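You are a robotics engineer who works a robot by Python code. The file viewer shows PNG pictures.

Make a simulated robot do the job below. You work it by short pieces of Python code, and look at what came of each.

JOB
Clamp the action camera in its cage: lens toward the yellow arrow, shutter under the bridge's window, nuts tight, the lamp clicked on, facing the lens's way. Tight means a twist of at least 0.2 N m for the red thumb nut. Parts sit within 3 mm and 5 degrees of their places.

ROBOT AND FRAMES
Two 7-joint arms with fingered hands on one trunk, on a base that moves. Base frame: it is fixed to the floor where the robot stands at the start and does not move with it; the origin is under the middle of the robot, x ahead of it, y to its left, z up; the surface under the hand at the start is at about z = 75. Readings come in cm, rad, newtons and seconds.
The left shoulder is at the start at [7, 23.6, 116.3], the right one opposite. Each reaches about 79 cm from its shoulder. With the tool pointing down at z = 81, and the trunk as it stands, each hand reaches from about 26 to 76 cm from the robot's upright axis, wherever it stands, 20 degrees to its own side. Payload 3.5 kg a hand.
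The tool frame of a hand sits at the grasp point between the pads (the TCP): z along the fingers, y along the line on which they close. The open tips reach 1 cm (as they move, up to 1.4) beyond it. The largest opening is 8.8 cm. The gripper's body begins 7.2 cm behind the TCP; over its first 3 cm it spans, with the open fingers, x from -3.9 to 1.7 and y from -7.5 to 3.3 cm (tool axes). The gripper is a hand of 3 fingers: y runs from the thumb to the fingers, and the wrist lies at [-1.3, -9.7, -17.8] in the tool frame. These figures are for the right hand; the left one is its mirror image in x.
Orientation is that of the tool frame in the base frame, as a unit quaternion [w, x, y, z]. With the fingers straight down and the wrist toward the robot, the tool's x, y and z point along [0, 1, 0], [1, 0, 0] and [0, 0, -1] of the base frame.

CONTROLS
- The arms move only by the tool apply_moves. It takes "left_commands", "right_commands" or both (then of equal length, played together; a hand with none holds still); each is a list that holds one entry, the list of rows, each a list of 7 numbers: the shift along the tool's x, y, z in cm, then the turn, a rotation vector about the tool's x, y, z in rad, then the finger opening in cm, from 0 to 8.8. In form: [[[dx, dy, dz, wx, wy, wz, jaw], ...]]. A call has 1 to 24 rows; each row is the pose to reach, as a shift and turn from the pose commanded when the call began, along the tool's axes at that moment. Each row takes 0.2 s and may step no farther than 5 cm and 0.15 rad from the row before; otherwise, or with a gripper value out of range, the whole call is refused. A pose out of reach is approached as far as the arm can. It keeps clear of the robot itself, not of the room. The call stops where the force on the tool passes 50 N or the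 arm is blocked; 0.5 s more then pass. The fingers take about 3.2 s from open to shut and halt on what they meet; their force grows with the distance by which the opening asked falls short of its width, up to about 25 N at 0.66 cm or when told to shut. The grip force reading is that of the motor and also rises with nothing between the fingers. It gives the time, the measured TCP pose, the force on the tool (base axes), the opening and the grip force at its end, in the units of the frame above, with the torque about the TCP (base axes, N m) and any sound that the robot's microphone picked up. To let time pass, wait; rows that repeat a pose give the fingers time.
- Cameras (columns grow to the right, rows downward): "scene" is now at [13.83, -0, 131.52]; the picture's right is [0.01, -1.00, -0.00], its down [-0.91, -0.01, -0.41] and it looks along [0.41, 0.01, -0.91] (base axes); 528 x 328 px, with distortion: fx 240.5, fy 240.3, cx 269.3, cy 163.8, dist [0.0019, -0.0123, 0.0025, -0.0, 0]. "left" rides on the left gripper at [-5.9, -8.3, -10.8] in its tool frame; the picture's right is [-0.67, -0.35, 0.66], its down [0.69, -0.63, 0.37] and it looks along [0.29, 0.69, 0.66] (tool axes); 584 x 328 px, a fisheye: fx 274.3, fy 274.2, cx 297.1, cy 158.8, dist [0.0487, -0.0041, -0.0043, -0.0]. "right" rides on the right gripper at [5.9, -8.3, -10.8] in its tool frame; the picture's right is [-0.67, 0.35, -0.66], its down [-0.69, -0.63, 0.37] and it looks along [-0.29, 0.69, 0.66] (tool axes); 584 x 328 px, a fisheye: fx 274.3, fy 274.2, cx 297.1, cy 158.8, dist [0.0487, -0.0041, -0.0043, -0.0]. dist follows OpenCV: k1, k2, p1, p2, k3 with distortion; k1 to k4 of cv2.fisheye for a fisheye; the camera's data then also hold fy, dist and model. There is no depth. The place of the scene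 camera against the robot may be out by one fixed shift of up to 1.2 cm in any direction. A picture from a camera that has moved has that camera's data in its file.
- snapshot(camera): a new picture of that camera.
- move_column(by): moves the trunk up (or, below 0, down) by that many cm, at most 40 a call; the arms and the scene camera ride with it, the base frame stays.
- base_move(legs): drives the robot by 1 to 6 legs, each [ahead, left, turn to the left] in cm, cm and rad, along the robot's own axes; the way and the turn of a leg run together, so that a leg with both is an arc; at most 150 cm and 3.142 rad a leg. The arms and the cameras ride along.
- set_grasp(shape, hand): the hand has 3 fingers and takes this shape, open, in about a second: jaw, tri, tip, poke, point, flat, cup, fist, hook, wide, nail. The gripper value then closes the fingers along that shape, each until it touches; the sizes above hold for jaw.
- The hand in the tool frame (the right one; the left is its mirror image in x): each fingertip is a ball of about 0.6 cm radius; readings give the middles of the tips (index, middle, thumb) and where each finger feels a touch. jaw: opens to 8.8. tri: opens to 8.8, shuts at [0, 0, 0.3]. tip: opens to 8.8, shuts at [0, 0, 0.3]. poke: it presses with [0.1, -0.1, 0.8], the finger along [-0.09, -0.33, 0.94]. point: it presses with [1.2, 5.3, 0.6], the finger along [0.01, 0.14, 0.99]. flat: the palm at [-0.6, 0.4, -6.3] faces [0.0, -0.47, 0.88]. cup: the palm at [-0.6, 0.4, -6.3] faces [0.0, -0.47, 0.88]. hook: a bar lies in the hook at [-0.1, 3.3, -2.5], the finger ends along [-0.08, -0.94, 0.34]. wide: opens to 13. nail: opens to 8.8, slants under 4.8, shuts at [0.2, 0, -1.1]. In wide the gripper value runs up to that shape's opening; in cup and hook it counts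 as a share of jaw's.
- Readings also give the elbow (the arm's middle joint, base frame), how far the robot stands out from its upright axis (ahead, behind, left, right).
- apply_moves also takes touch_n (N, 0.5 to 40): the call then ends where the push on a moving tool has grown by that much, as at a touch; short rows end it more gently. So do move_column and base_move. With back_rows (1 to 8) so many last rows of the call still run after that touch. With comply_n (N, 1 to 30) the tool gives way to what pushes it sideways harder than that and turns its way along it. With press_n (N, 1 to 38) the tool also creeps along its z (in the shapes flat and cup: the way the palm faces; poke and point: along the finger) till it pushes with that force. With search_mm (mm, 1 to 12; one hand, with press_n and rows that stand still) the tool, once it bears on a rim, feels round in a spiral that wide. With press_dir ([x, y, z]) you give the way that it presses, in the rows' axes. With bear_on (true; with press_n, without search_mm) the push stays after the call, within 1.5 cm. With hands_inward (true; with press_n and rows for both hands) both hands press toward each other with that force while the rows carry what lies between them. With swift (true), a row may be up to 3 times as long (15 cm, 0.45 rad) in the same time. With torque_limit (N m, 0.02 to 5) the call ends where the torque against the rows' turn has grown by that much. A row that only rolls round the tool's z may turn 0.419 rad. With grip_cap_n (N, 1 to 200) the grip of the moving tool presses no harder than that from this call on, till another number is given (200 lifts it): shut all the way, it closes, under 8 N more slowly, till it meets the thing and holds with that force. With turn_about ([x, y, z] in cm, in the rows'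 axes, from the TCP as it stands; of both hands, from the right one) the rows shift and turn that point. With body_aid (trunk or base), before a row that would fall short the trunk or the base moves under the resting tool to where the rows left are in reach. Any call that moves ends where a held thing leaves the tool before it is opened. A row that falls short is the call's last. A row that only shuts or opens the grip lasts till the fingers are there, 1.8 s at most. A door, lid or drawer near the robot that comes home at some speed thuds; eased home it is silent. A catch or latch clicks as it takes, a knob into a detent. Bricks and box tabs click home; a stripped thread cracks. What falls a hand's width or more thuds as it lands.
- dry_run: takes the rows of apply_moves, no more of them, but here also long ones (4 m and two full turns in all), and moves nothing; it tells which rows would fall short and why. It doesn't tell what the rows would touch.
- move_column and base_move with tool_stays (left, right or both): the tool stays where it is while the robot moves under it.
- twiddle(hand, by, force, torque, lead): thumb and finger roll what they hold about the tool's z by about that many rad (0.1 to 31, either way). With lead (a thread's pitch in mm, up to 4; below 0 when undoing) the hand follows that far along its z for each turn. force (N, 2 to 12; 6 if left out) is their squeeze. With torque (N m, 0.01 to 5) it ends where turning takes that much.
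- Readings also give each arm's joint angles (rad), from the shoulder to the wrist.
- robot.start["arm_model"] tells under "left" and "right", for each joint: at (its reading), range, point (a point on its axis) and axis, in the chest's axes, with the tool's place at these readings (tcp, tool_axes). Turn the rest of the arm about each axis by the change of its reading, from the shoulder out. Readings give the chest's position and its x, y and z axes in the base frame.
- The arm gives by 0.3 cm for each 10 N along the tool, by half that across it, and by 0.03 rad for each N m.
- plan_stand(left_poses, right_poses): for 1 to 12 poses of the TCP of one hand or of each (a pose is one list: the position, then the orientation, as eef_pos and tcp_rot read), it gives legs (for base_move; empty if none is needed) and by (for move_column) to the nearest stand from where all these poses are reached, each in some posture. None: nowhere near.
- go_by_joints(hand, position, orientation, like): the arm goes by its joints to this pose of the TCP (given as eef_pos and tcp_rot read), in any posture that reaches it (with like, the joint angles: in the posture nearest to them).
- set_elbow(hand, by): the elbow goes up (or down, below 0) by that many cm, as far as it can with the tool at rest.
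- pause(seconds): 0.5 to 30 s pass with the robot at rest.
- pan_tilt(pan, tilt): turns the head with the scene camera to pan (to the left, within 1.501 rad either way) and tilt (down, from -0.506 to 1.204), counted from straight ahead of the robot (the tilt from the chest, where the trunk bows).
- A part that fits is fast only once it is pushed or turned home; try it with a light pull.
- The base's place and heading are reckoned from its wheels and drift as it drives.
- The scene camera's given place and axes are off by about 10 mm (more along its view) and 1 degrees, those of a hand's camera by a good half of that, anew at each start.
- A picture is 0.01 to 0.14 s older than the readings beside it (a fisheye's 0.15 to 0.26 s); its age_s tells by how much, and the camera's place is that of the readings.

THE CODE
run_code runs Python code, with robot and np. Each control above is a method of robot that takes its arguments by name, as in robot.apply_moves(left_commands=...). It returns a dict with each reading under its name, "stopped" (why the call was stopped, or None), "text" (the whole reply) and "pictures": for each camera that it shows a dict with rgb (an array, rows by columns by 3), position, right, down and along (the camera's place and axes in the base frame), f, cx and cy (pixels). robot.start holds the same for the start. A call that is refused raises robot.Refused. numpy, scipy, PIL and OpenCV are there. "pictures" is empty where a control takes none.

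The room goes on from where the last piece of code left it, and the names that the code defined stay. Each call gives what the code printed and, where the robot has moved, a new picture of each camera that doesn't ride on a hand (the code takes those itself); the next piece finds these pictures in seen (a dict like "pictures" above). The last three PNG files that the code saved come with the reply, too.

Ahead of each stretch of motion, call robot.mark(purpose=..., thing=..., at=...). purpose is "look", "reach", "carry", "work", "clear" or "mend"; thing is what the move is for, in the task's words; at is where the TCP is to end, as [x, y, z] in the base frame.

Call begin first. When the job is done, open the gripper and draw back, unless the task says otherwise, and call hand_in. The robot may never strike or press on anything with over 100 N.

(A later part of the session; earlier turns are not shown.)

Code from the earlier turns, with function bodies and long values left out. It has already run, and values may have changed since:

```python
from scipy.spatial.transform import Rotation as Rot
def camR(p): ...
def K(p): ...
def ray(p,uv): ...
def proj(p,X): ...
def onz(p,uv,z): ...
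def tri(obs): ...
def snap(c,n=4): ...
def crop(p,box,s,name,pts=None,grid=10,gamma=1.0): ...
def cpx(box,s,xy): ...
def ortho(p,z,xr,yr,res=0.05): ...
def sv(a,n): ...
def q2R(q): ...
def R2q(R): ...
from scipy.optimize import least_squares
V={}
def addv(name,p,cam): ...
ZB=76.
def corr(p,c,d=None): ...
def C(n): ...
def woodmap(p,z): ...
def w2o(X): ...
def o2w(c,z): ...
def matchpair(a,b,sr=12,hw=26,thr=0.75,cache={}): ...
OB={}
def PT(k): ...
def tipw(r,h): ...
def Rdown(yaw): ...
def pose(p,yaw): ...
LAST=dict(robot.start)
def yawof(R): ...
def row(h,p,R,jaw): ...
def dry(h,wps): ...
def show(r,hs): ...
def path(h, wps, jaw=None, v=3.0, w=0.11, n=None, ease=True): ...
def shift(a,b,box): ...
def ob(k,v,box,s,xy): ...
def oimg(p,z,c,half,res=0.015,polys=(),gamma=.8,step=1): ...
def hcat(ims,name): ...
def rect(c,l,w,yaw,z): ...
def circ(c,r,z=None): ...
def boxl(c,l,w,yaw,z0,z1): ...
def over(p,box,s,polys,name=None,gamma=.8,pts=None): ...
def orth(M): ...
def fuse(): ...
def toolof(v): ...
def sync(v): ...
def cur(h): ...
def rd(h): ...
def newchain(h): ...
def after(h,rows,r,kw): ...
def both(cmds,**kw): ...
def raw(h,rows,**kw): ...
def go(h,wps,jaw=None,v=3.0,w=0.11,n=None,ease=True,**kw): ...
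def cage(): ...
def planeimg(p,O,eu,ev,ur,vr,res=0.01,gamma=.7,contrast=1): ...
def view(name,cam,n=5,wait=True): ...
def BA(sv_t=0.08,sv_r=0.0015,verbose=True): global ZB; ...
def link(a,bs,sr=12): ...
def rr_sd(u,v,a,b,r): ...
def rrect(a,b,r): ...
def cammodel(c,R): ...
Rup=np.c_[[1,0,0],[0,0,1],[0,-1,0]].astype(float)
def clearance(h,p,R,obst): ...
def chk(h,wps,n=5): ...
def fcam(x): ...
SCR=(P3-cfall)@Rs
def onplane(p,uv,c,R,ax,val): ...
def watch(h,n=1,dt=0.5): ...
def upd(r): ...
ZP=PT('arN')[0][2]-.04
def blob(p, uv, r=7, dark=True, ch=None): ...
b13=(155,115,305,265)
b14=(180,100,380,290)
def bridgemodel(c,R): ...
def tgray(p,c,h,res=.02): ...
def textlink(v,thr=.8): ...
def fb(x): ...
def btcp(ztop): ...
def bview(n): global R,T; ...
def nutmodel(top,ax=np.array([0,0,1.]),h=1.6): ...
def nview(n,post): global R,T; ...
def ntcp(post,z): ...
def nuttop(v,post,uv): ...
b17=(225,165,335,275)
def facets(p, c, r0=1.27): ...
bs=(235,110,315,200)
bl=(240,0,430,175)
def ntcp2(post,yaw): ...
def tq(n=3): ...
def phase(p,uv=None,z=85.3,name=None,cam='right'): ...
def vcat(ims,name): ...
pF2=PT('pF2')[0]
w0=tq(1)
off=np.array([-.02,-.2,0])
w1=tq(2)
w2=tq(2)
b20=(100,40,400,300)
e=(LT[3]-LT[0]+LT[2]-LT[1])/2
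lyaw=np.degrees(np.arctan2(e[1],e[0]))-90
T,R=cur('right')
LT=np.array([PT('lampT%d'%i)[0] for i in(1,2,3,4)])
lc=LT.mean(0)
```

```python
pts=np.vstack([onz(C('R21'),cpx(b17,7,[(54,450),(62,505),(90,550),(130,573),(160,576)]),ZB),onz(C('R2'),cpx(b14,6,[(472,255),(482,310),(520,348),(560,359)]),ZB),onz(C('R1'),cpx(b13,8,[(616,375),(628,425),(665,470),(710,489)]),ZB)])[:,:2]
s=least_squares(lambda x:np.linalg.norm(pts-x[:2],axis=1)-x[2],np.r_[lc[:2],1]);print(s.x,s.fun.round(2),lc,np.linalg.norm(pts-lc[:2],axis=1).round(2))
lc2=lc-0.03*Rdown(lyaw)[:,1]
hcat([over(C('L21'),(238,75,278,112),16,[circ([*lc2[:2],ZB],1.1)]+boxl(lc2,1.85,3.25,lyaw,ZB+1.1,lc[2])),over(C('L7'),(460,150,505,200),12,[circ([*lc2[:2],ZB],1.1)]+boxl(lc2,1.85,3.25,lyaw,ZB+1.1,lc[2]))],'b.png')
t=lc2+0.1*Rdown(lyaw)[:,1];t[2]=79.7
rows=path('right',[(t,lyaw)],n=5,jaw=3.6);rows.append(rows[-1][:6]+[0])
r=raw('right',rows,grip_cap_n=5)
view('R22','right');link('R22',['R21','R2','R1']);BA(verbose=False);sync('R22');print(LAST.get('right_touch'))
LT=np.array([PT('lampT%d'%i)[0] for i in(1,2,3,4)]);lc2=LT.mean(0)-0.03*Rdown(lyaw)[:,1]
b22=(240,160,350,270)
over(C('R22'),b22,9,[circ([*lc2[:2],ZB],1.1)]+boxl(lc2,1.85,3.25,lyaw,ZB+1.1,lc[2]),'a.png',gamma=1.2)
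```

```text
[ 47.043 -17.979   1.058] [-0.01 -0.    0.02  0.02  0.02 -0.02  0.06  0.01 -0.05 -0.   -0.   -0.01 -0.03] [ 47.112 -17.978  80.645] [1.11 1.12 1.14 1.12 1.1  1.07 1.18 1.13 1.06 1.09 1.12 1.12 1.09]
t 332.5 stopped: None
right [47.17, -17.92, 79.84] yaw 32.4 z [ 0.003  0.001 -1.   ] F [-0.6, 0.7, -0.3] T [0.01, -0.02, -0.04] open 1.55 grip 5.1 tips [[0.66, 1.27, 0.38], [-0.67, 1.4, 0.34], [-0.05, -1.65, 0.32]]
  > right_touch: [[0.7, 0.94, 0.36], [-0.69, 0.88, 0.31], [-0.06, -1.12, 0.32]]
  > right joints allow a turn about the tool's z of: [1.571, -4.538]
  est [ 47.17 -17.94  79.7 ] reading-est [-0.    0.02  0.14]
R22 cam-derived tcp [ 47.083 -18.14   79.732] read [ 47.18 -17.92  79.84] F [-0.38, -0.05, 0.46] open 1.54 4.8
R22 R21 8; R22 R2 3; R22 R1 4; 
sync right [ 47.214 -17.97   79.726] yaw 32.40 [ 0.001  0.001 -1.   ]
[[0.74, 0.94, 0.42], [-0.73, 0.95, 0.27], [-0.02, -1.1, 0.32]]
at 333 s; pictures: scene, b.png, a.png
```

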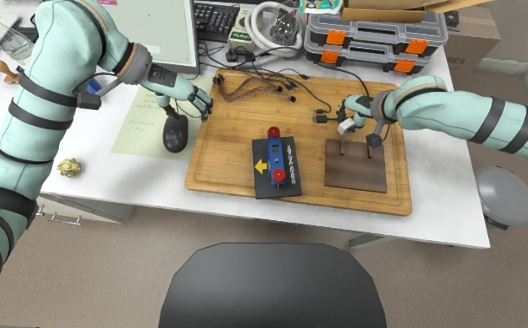

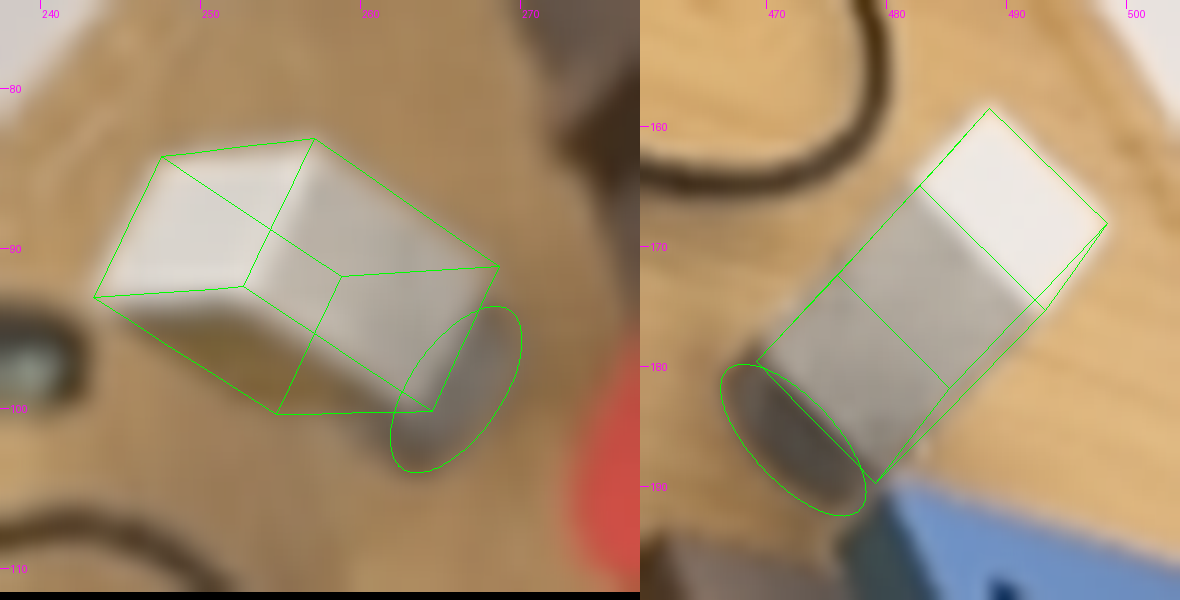

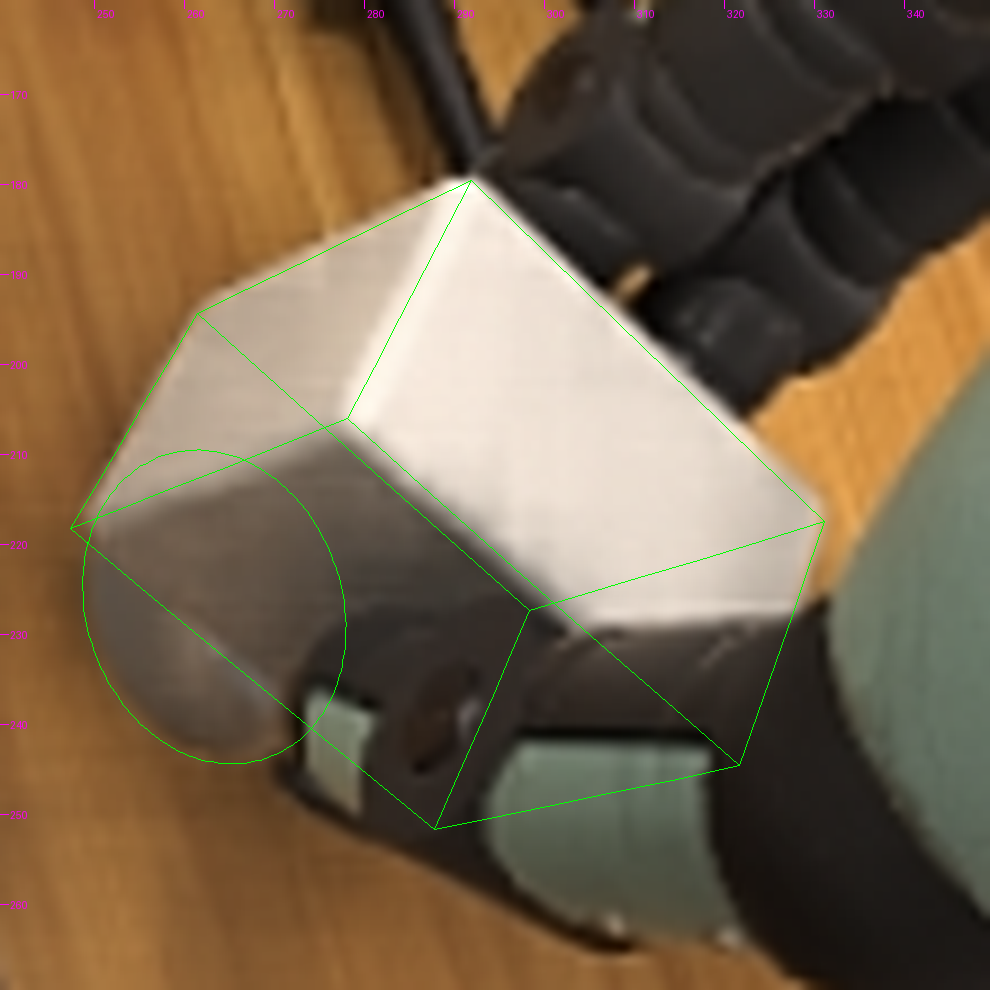

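```python
OB['stud2']['S21']=cpx(bs,10,(415,498));OB['stud2']['L21']=cpx((235,10),7.5,(662,370));OB['pN2']['L21']=cpx((235,10),7.5,(785,166));OB['pF2']['L21']=cpx((235,10),7.5,(353,687))
BA(verbose=False);sync('R22')
T,R=cur('right');f_in=(np.r_[lc2[:2],ZB]-T)@R+[.03,.04,0];Rl_in=R.T@Rdown(lyaw);print(f_in)
sd_=PT('stud2')[0];d=PT('pF2')[0]-PT('pN2')[0];cy2=np.degrees(np.arctan2(d[1],d[0]));print(PT('stud2'),cy2)
Rt=Rdown(90+cy2)@Rl_in.T
def ltcp(z): return np.r_[sd_[:2],z]-Rt@f_in
t=ltcp(85.05)
robot.mark(purpose='carry',thing='lamp',at=[float(a) for a in ltcp(83.8)])
r=go('right',[(T+[-.2,.3,2.5],lyaw+2),([40,-8,88],70),(t+[.3,-.8,1.0],90+cy2-1),(t,Rt)],v=2.0,w=.1)
def lampmodel(f,R):
    return [f+l@R.T for l in [circ([0,0,0],1.08)]+boxl((0,0),3.25,1.85,0,-1.1,-3.87)]
def lview(n):
    global T,R
    view('R%d'%n,'right');view('L%d'%n,'left',wait=False);view('S%d'%n,'scene',wait=False)
    link('R%d'%n,['R3','L6','L15','R18','R8']);link('L%d'%n,['L21','L15']);link('S%d'%n,['S0']);BA(verbose=False);sync('R%d'%n)
    T,R=cur('right');lm=lampmodel(T+R@f_in,R@Rl_in);P=[PT(k)[0] for k in('pF2','pN2','stud2')];print('foot',T+R@f_in,LAST.get('right_touch'))
    over(C('R%d'%n),(190,150,370,310),7,lm,'a.png',pts=P,gamma=1)
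    hcat([over(C('L%d'%n),(275,5,365,105),9,lm,pts=P),over(C('S%d'%n),(250,120,300,190),13,lm,pts=P)],'b.png')
lview(23)
```

```text
sync right [ 47.214 -17.969  79.728] yaw 32.39 [ 0.001  0.001 -1.   ]
[ 0.082 -0.093  2.947]
(array([35.446, -0.709, 84.663]), [array([-0.3,  0.2]), array([-0. ,  0.1]), array([-0.1,  0.1]), array([-0.3, -0.2])]) 5.562565400226244
t 336.5 stopped: None
right [35.58, -0.43, 87.98] yaw 95.2 z [ 0.002  0.    -1.   ] F [-1.3, 0.3, -0.6] T [-0.01, 0.03, 0.02] open 1.54 grip 5.1 tips [[0.66, 1.27, 0.38], [-0.67, 1.4, 0.34], [-0.05, -1.65, 0.32]]
  > right_touch: [[0.64, 0.9, 0.42], [-0.75, 0.93, 0.33], [0.1, -1.12, 0.4]]
  > right joints allow a turn about the tool's z of: [1.745, -4.363]
  est [35.52  -0.613 87.997] reading-est [ 0.06   0.183 -0.017]
R23 cam-derived tcp [35.525 -0.591 87.888] read [35.57 -0.43 87.99] F [0.19, -0.06, 0.02] open 1.54 5.0
L23 cam-derived tcp [42.454 16.483 89.931] read [42.41 16.52 90.15] F [0.19, 0.19, -0.04] open 3.97 0.1
R23 R3 3; R23 L6 5; R23 L15 4; R23 R18 2; R23 R8 3; 
L23 L21 20; L23 L15 20; 
S23 S0 34; 
sync right [35.579 -0.492 87.913] yaw 95.16 [ 0.     0.001 -1.   ]
foot [35.507 -0.588 84.966] [[0.74, 0.95, 0.4], [-0.64, 0.87, 0.31], [0.05, -1.11, 0.39]]
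at 337 s; pictures: scene, a.png, b.png
```

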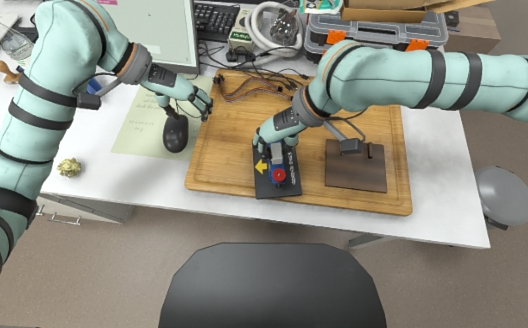

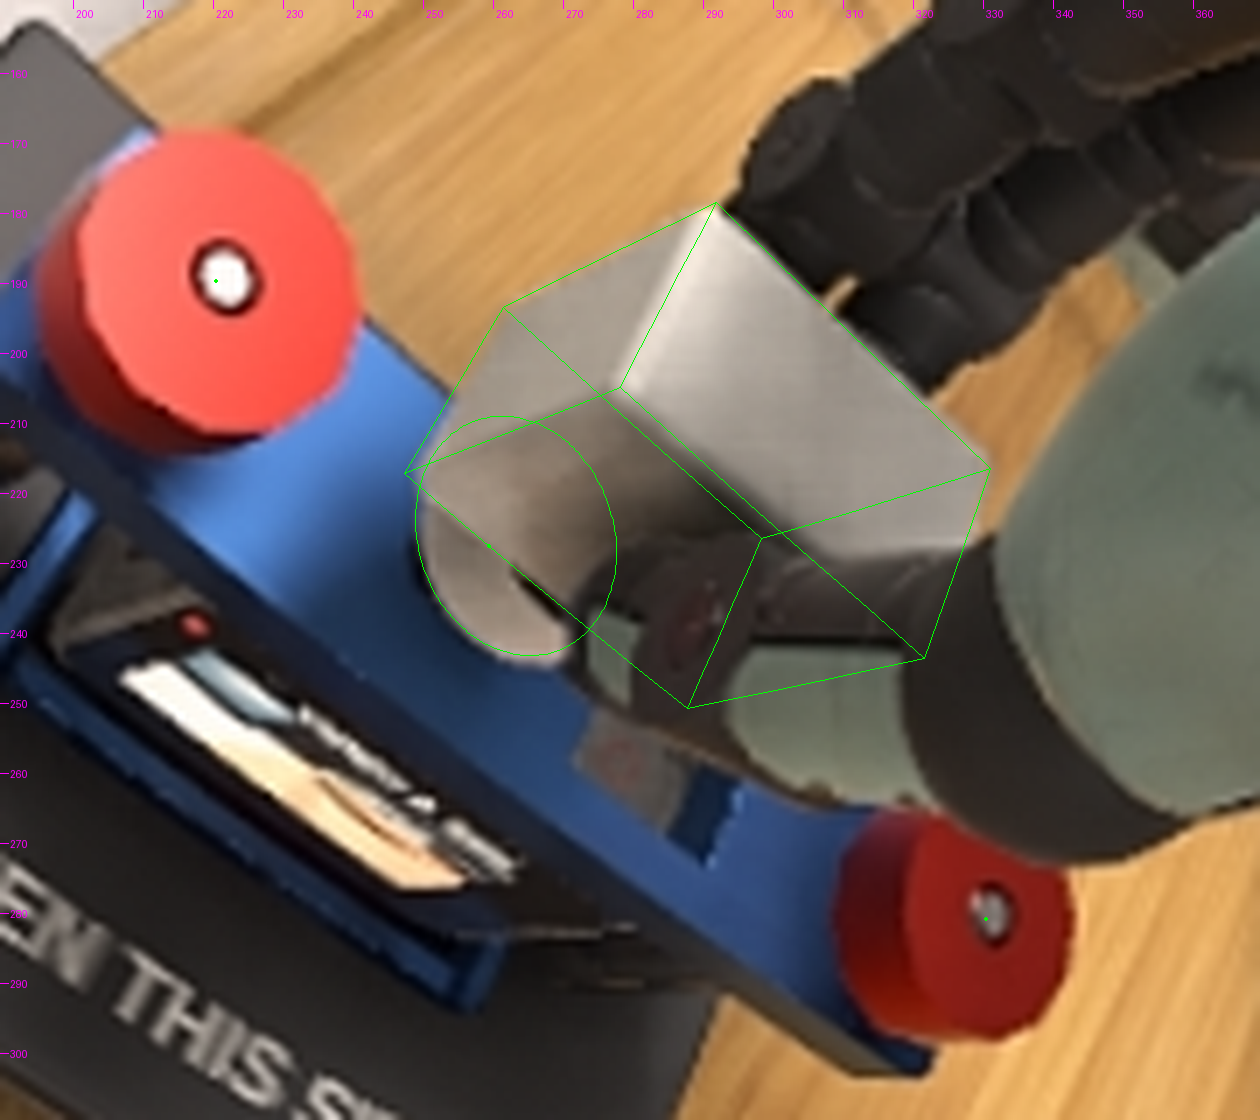

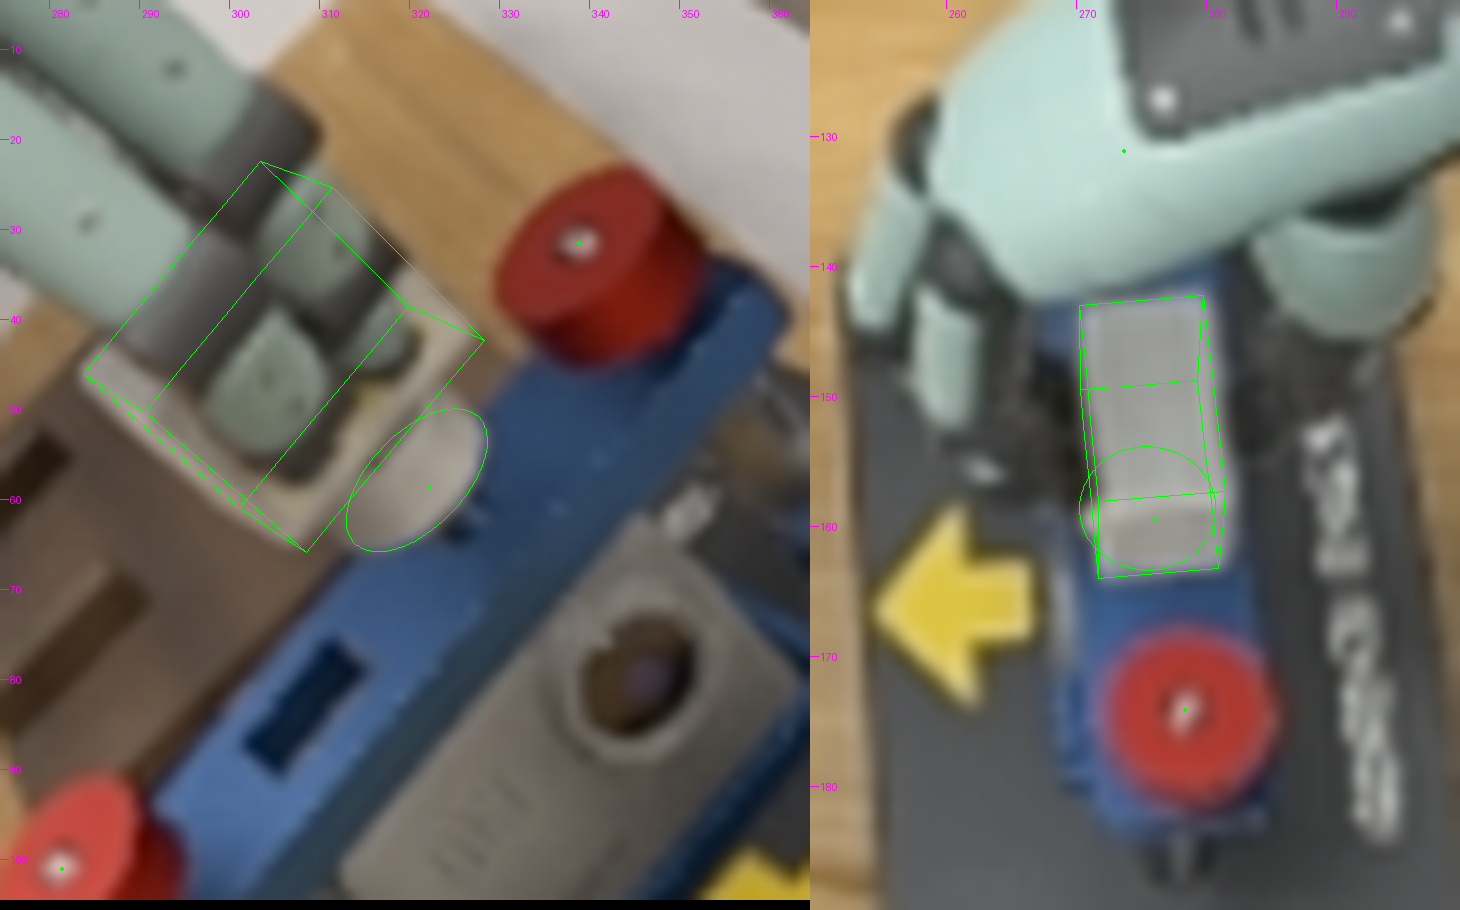

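```python
ob('pN2','R23',(190,150),7,(226,278));ob('pF2','R23',(190,150),7,(990,915));BA(verbose=False);sync('R23');sd_=PT('stud2')[0]
T,R=cur('right');print(T+R@f_in,sd_,PT('pN2'))
r=go('right',[(ltcp(84.8),Rt),(ltcp(83.7),Rt)],n=9,ease=False,touch_n=3.5)
lview(24)
```

```text
sync right [35.566 -0.541 87.914] yaw 95.14 [ 0.     0.002 -1.   ]
[35.494 -0.634 84.967] [35.447 -0.709 84.667] (array([31.986, -1.152, 85.229]), [array([ 0.2, -0.5]), array([-0. , -0.2]), array([-0.4,  0. ]), array([0.1, 0.2]), array([-0.1, -0. ]), array([-0.5,  0.1])])
t 339.2 stopped: None
right [35.54, -0.64, 86.7] yaw 95.2 z [ 0.002  0.002 -1.   ] F [0.2, 0.5, 2.1] T [0.02, -0.03, -0.01] open 1.54 grip 5.2 tips [[0.68, 1.31, 0.43], [-0.68, 1.27, 0.32], [-0.05, -1.65, 0.32]]
  > right_touch: [[0.69, 0.87, 0.31], [-0.68, 0.88, 0.32], [0.03, -1.15, 0.29]]
  > right joints allow a turn about the tool's z of: [1.745, -4.363]
  > heard: snap
  est [35.52  -0.613 86.647] reading-est [ 0.02  -0.027  0.053]
R24 cam-derived tcp [35.34  -0.832 86.731] read [35.54 -0.64 86.69] F [0.66, 0.04, 2.21] open 1.54 4.8
L24 cam-derived tcp [42.563 16.574 90.037] read [42.41 16.53 90.15] F [0.13, -0.01, -0.16] open 3.97 0.0
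R24 R3 6; R24 L6 3; R24 L15 4; R24 R18 1; R24 R8 5; 
L24 L21 22; L24 L15 23; 
S24 S0 34; 
sync right [35.517 -0.704 86.766] yaw 95.17 [-0.     0.003 -1.   ]
foot [35.443 -0.796 83.82 ] [[0.7, 0.91, 0.33], [-0.75, 0.91, 0.32], [0.02, -1.1, 0.35]]
at 340 s; pictures: scene, a.png, b.png
```

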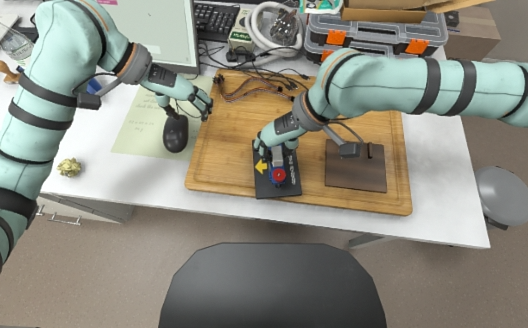

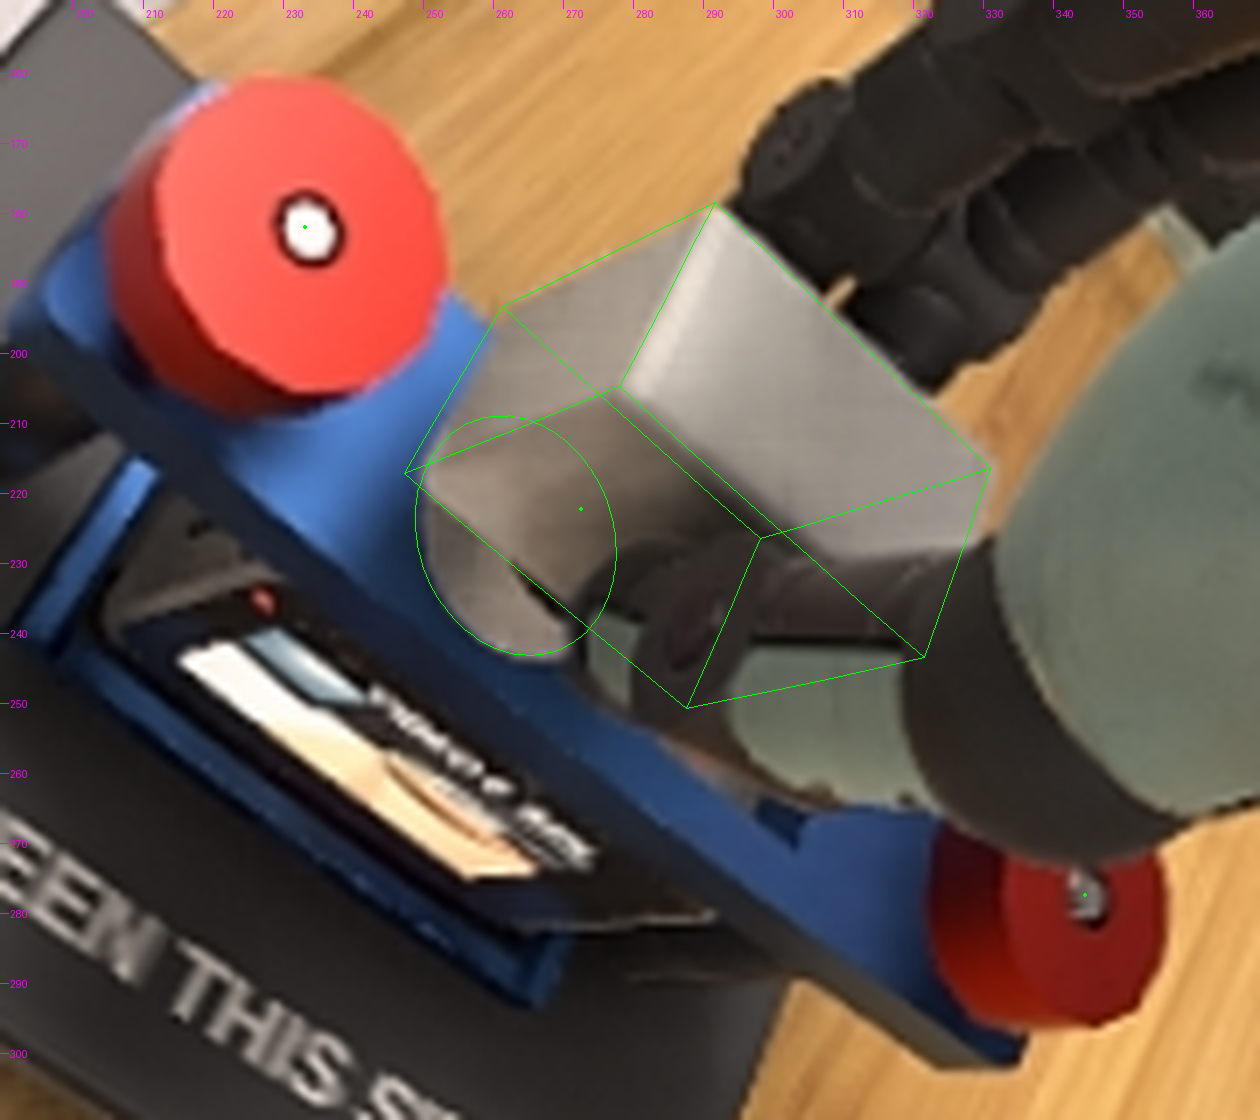

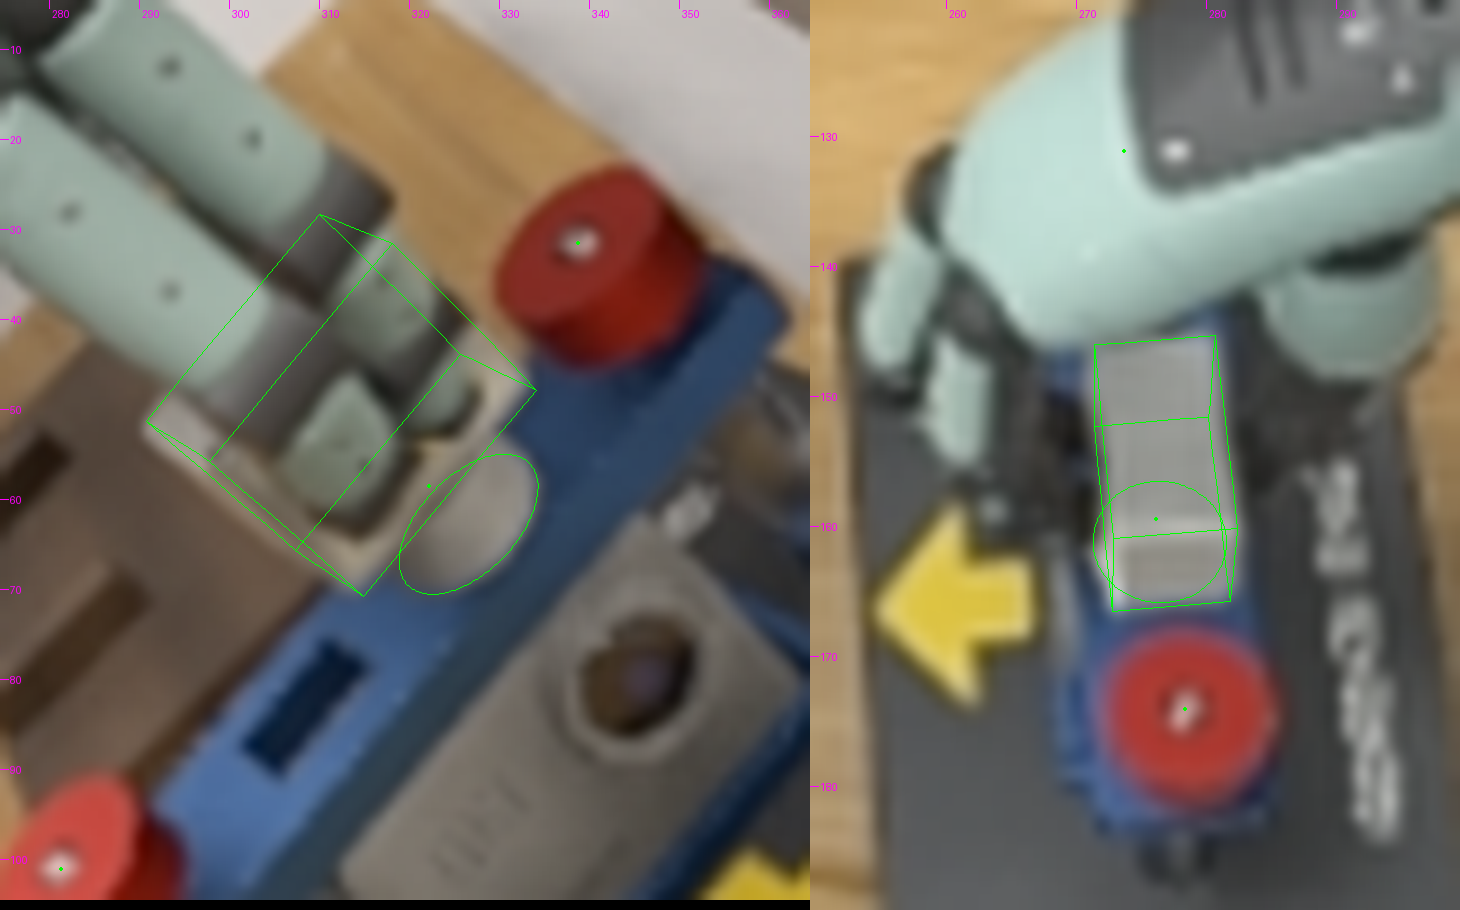

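```python
T,R=cur('right')
robot.mark(purpose='work',thing='lamp',at=[float(a) for a in T+[0,0,.2]])
r=raw('right',[[0,0,-.09*(i+1),0,0,0,0] for i in range(3)],touch_n=4)
w=tq(2);l=snap('left')
hcat([crop(V['L24'],(285,25,365,105),9,None,gamma=.7),crop(l,(285,25,365,105),9,None,gamma=.7)],'b.png')
hcat([crop(V['R24'],(220,160,340,280),6,None),crop(w,(220,160,340,280),6,None)],'a.png')
print(shift(V['L24'],l,(315,55,338,75)),shift(V['L24'],l,(280,5,305,40)),shift(V['L24'],l,(330,20,365,100)))
```

```text
t 340.5 stopped: None
right [35.41, -0.61, 86.85] yaw 95.2 z [ 0.  0. -1.] F [0.7, 0.6, -3.2] T [0.02, 0.0, 0.01] open 1.5 grip 5.4 tips [[0.68, 1.38, 0.38], [-0.68, 1.27, 0.32], [-0.05, -1.65, 0.32]]
  > right_touch: [[0.67, 0.93, 0.44], [-0.67, 0.92, 0.25], [-0.01, -1.12, 0.29]]
  > right joints allow a turn about the tool's z of: [1.745, -4.363]
  est [35.517 -0.705 87.036] reading-est [-0.107  0.095 -0.186]
Tz [0.03, 0.02] mean [ 0.01  -0.03   0.025] F [-0.2, -0.46, -3.16] open 1.49 grip 5.4 touch [[0.66, 0.9, 0.36], [-0.67, 0.98, 0.29], [0.05, -1.15, 0.33]] tips [[0.68, 1.38, 0.38], [-0.68, 1.27, 0.32], [-0.05, -1.65, 0.32]]
[-0.304 -0.208] [-0.929 -0.725] [ 0.121 -0.019]
at 342 s; pictures: scene, b.png, a.png
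```

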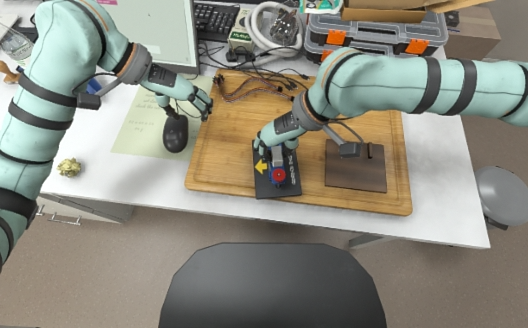

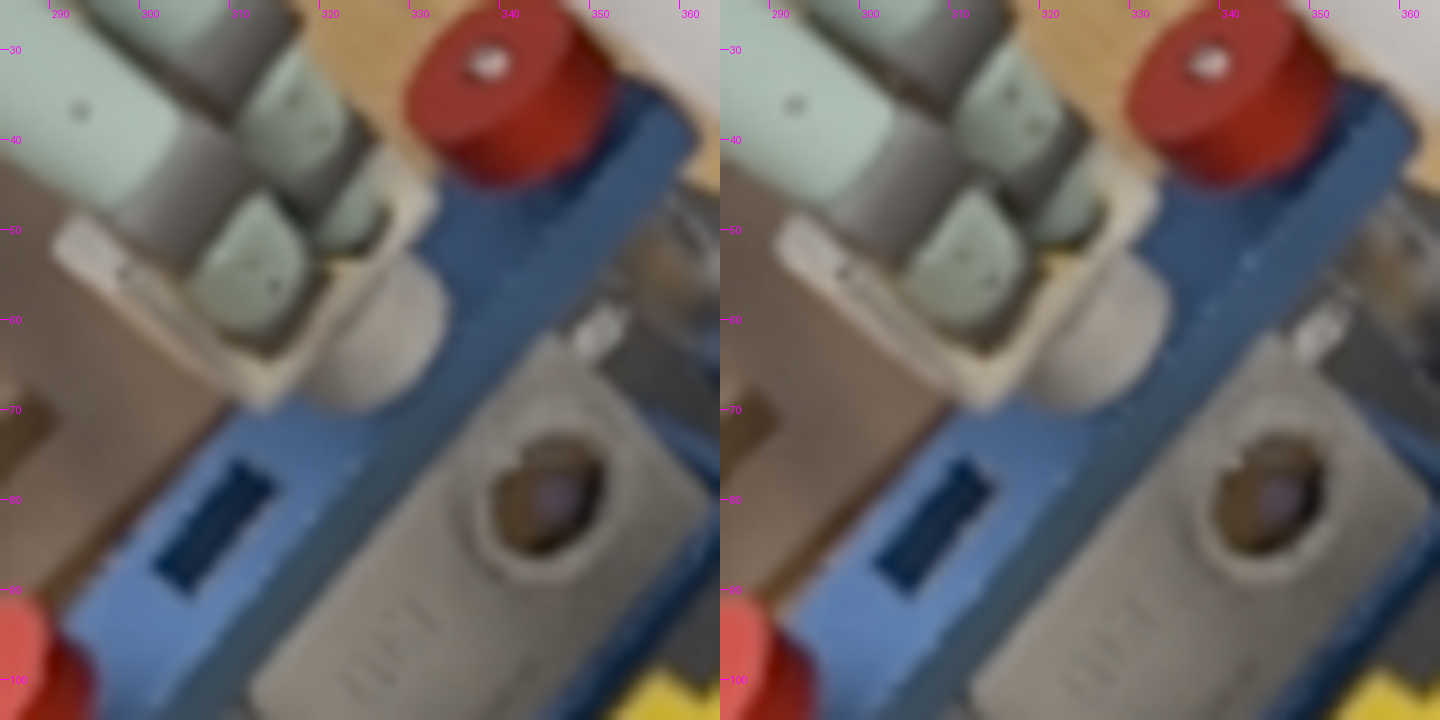

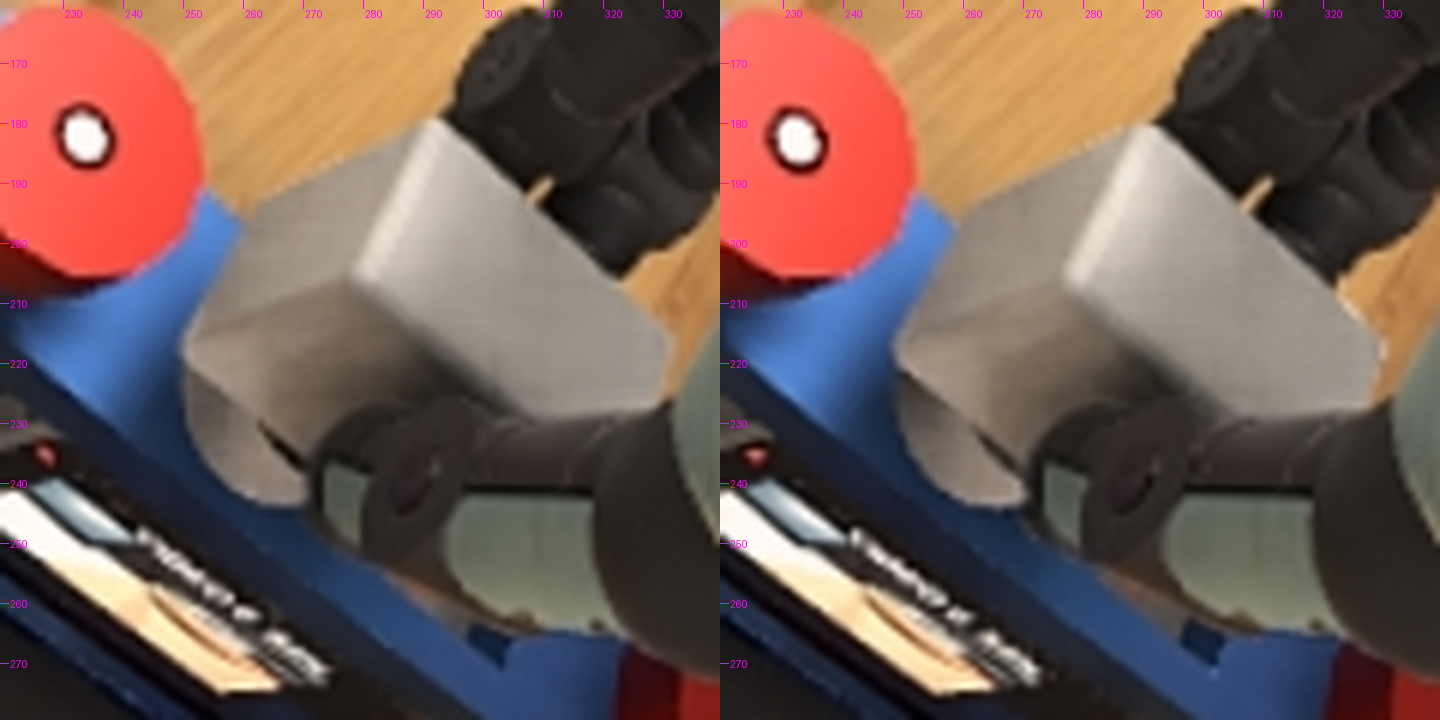

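```python
robot.mark(purpose='clear',thing='lamp',at=[41,-16,93])
r=raw('right',[[0,0,.15,0,0,0,0],[0,0,.15,0,0,0,4.4]])
T,R=cur('right')
r=go('right',[(T+[0,0,3.2],R),(T+[1.8,-5,6],93),([41,-16,93],90)],v=2.4)
view('R25','right');view('L25','left',wait=False);view('S25','scene',wait=False)
link('R25',['R3','L6','L15','R1','R21','R8']);link('L25',['L21','L15']);link('S25',['S0']);BA(verbose=False);sync('R25')
a_,b_=PT('pF2')[0],PT('pN2')[0];c2=(a_+b_)/2;sd_=PT('stud2')[0]
Rz=Rot.from_euler('z',cy2,degrees=True).as_matrix()
M=lampmodel(np.r_[sd_[:2],83.8],Rdown(90+cy2))
cm=cammodel(np.r_[c2[:2],ZP+2.25],Rz@Rup)
u=proj(C('R25'),np.r_[c2[:2],83]).astype(int);print(u)
over(C('R25'),(u[0]-85,max(u[1]-80,0),u[0]+85,u[1]+80),7,M[1:3],'a.png',pts=np.vstack([[a_,b_],np.r_[c2[:2],ZP+2.25]+SCR@(Rz@Rup).T]))
over(C('L25'),(255,5,415,165),7,cm[1:2],'b.png',pts=[a_,b_])
over(C('S25'),bs,12,M[2:3],'c.png',pts=[a_,b_])
```

```text
t 343.2 stopped: None
right [35.41, -0.57, 86.81] yaw 95.2 z [ 0.002  0.    -1.   ] F [-1.3, 0.8, 0.4] T [-0.02, 0.02, -0.02] open 4.18 grip 0.0 tips [[0.7, 2.8, 0.42], [-0.72, 2.79, 0.27], [-0.02, -2.83, 0.25]]
  > right joints allow a turn about the tool's z of: [1.745, -4.363]
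  est [35.517 -0.705 86.886] reading-est [-0.107  0.135 -0.076]
t 345.6 stopped: None
right [41.08, -15.98, 93.09] yaw 90.3 z [-0.002  0.002 -1.   ] F [0.4, 0.2, -0.6] T [-0.01, 0.02, 0.02] open 4.18 grip 0.0 tips [[0.7, 2.8, 0.42], [-0.72, 2.79, 0.27], [-0.02, -2.83, 0.25]]
  > right joints allow a turn about the tool's z of: [2.094, -4.014]
  est [ 41. -16.  93.] reading-est [0.08 0.02 0.09]
R25 cam-derived tcp [ 40.959 -16.002  93.098] read [ 41.07 -15.94  93.09] F [0.12, -0.17, -0.15] open 4.18 0.0
L25 cam-derived tcp [42.509 16.614 90.106] read [42.35 16.51 90.06] F [-0.17, 0.09, 0.36] open 3.97 0.1
R25 R3 1; R25 L6 7; R25 L15 3; R25 R1 3; R25 R21 4; R25 R8 4; 
L25 L21 23; L25 L15 22; 
S25 S0 32; 
sync right [ 41.003 -16.074  93.018] yaw 90.36 [-0.003 -0.    -1.   ]
[262 109]
at 346 s; pictures: scene, a.png, b.png, c.png
```

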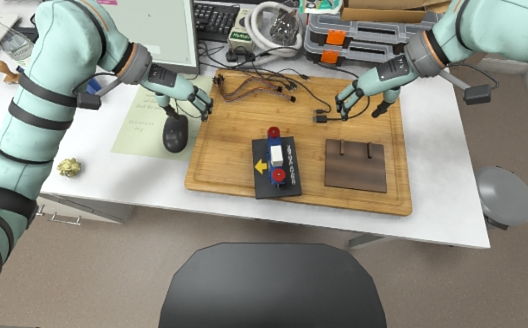

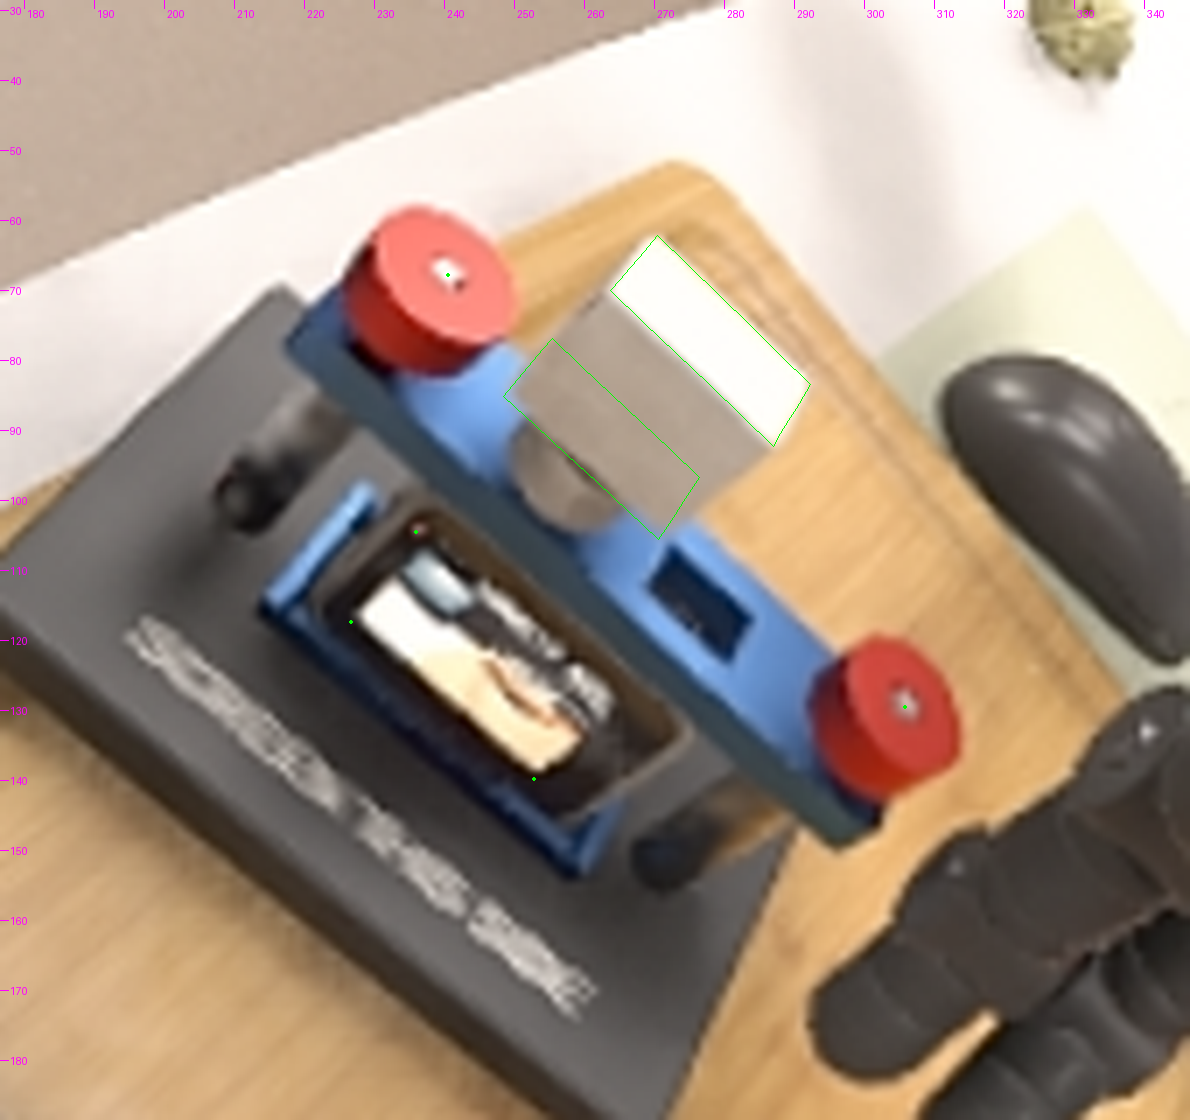

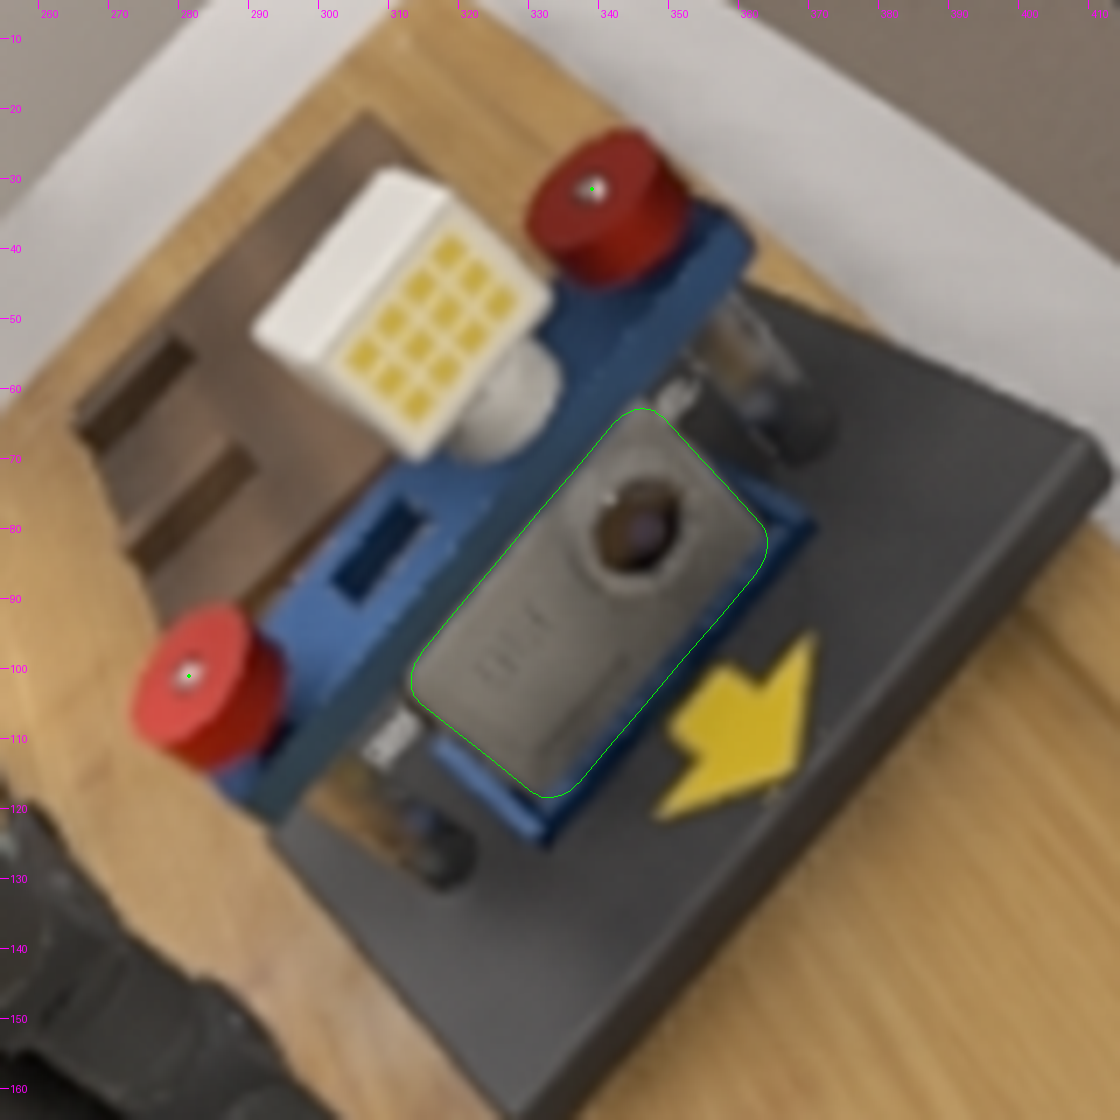

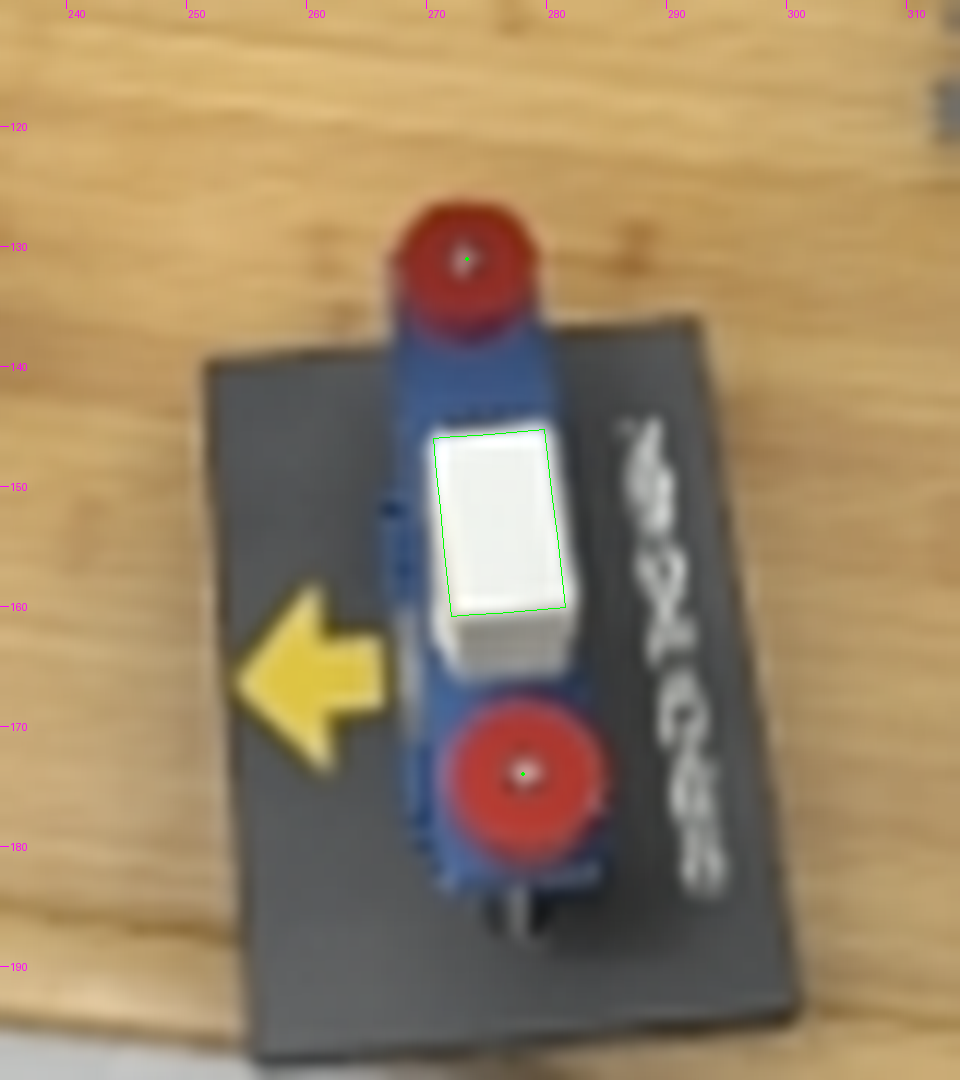

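```python
from PIL import Image
for cam in ["scene","left","right"]:
    r = robot.snapshot(camera=cam)
    p = r["pictures"][cam]
    im = Image.fromarray(np.asarray(p["rgb"]).astype(np.uint8))
    im = im.resize((im.width*2, im.height*2), Image.LANCZOS)
    im.save(f"final_{cam}.png")
print(r["text"][:1500])
```

```text
taken
at 346 s; pictures: final_scene.png, final_left.png, final_right.png
```

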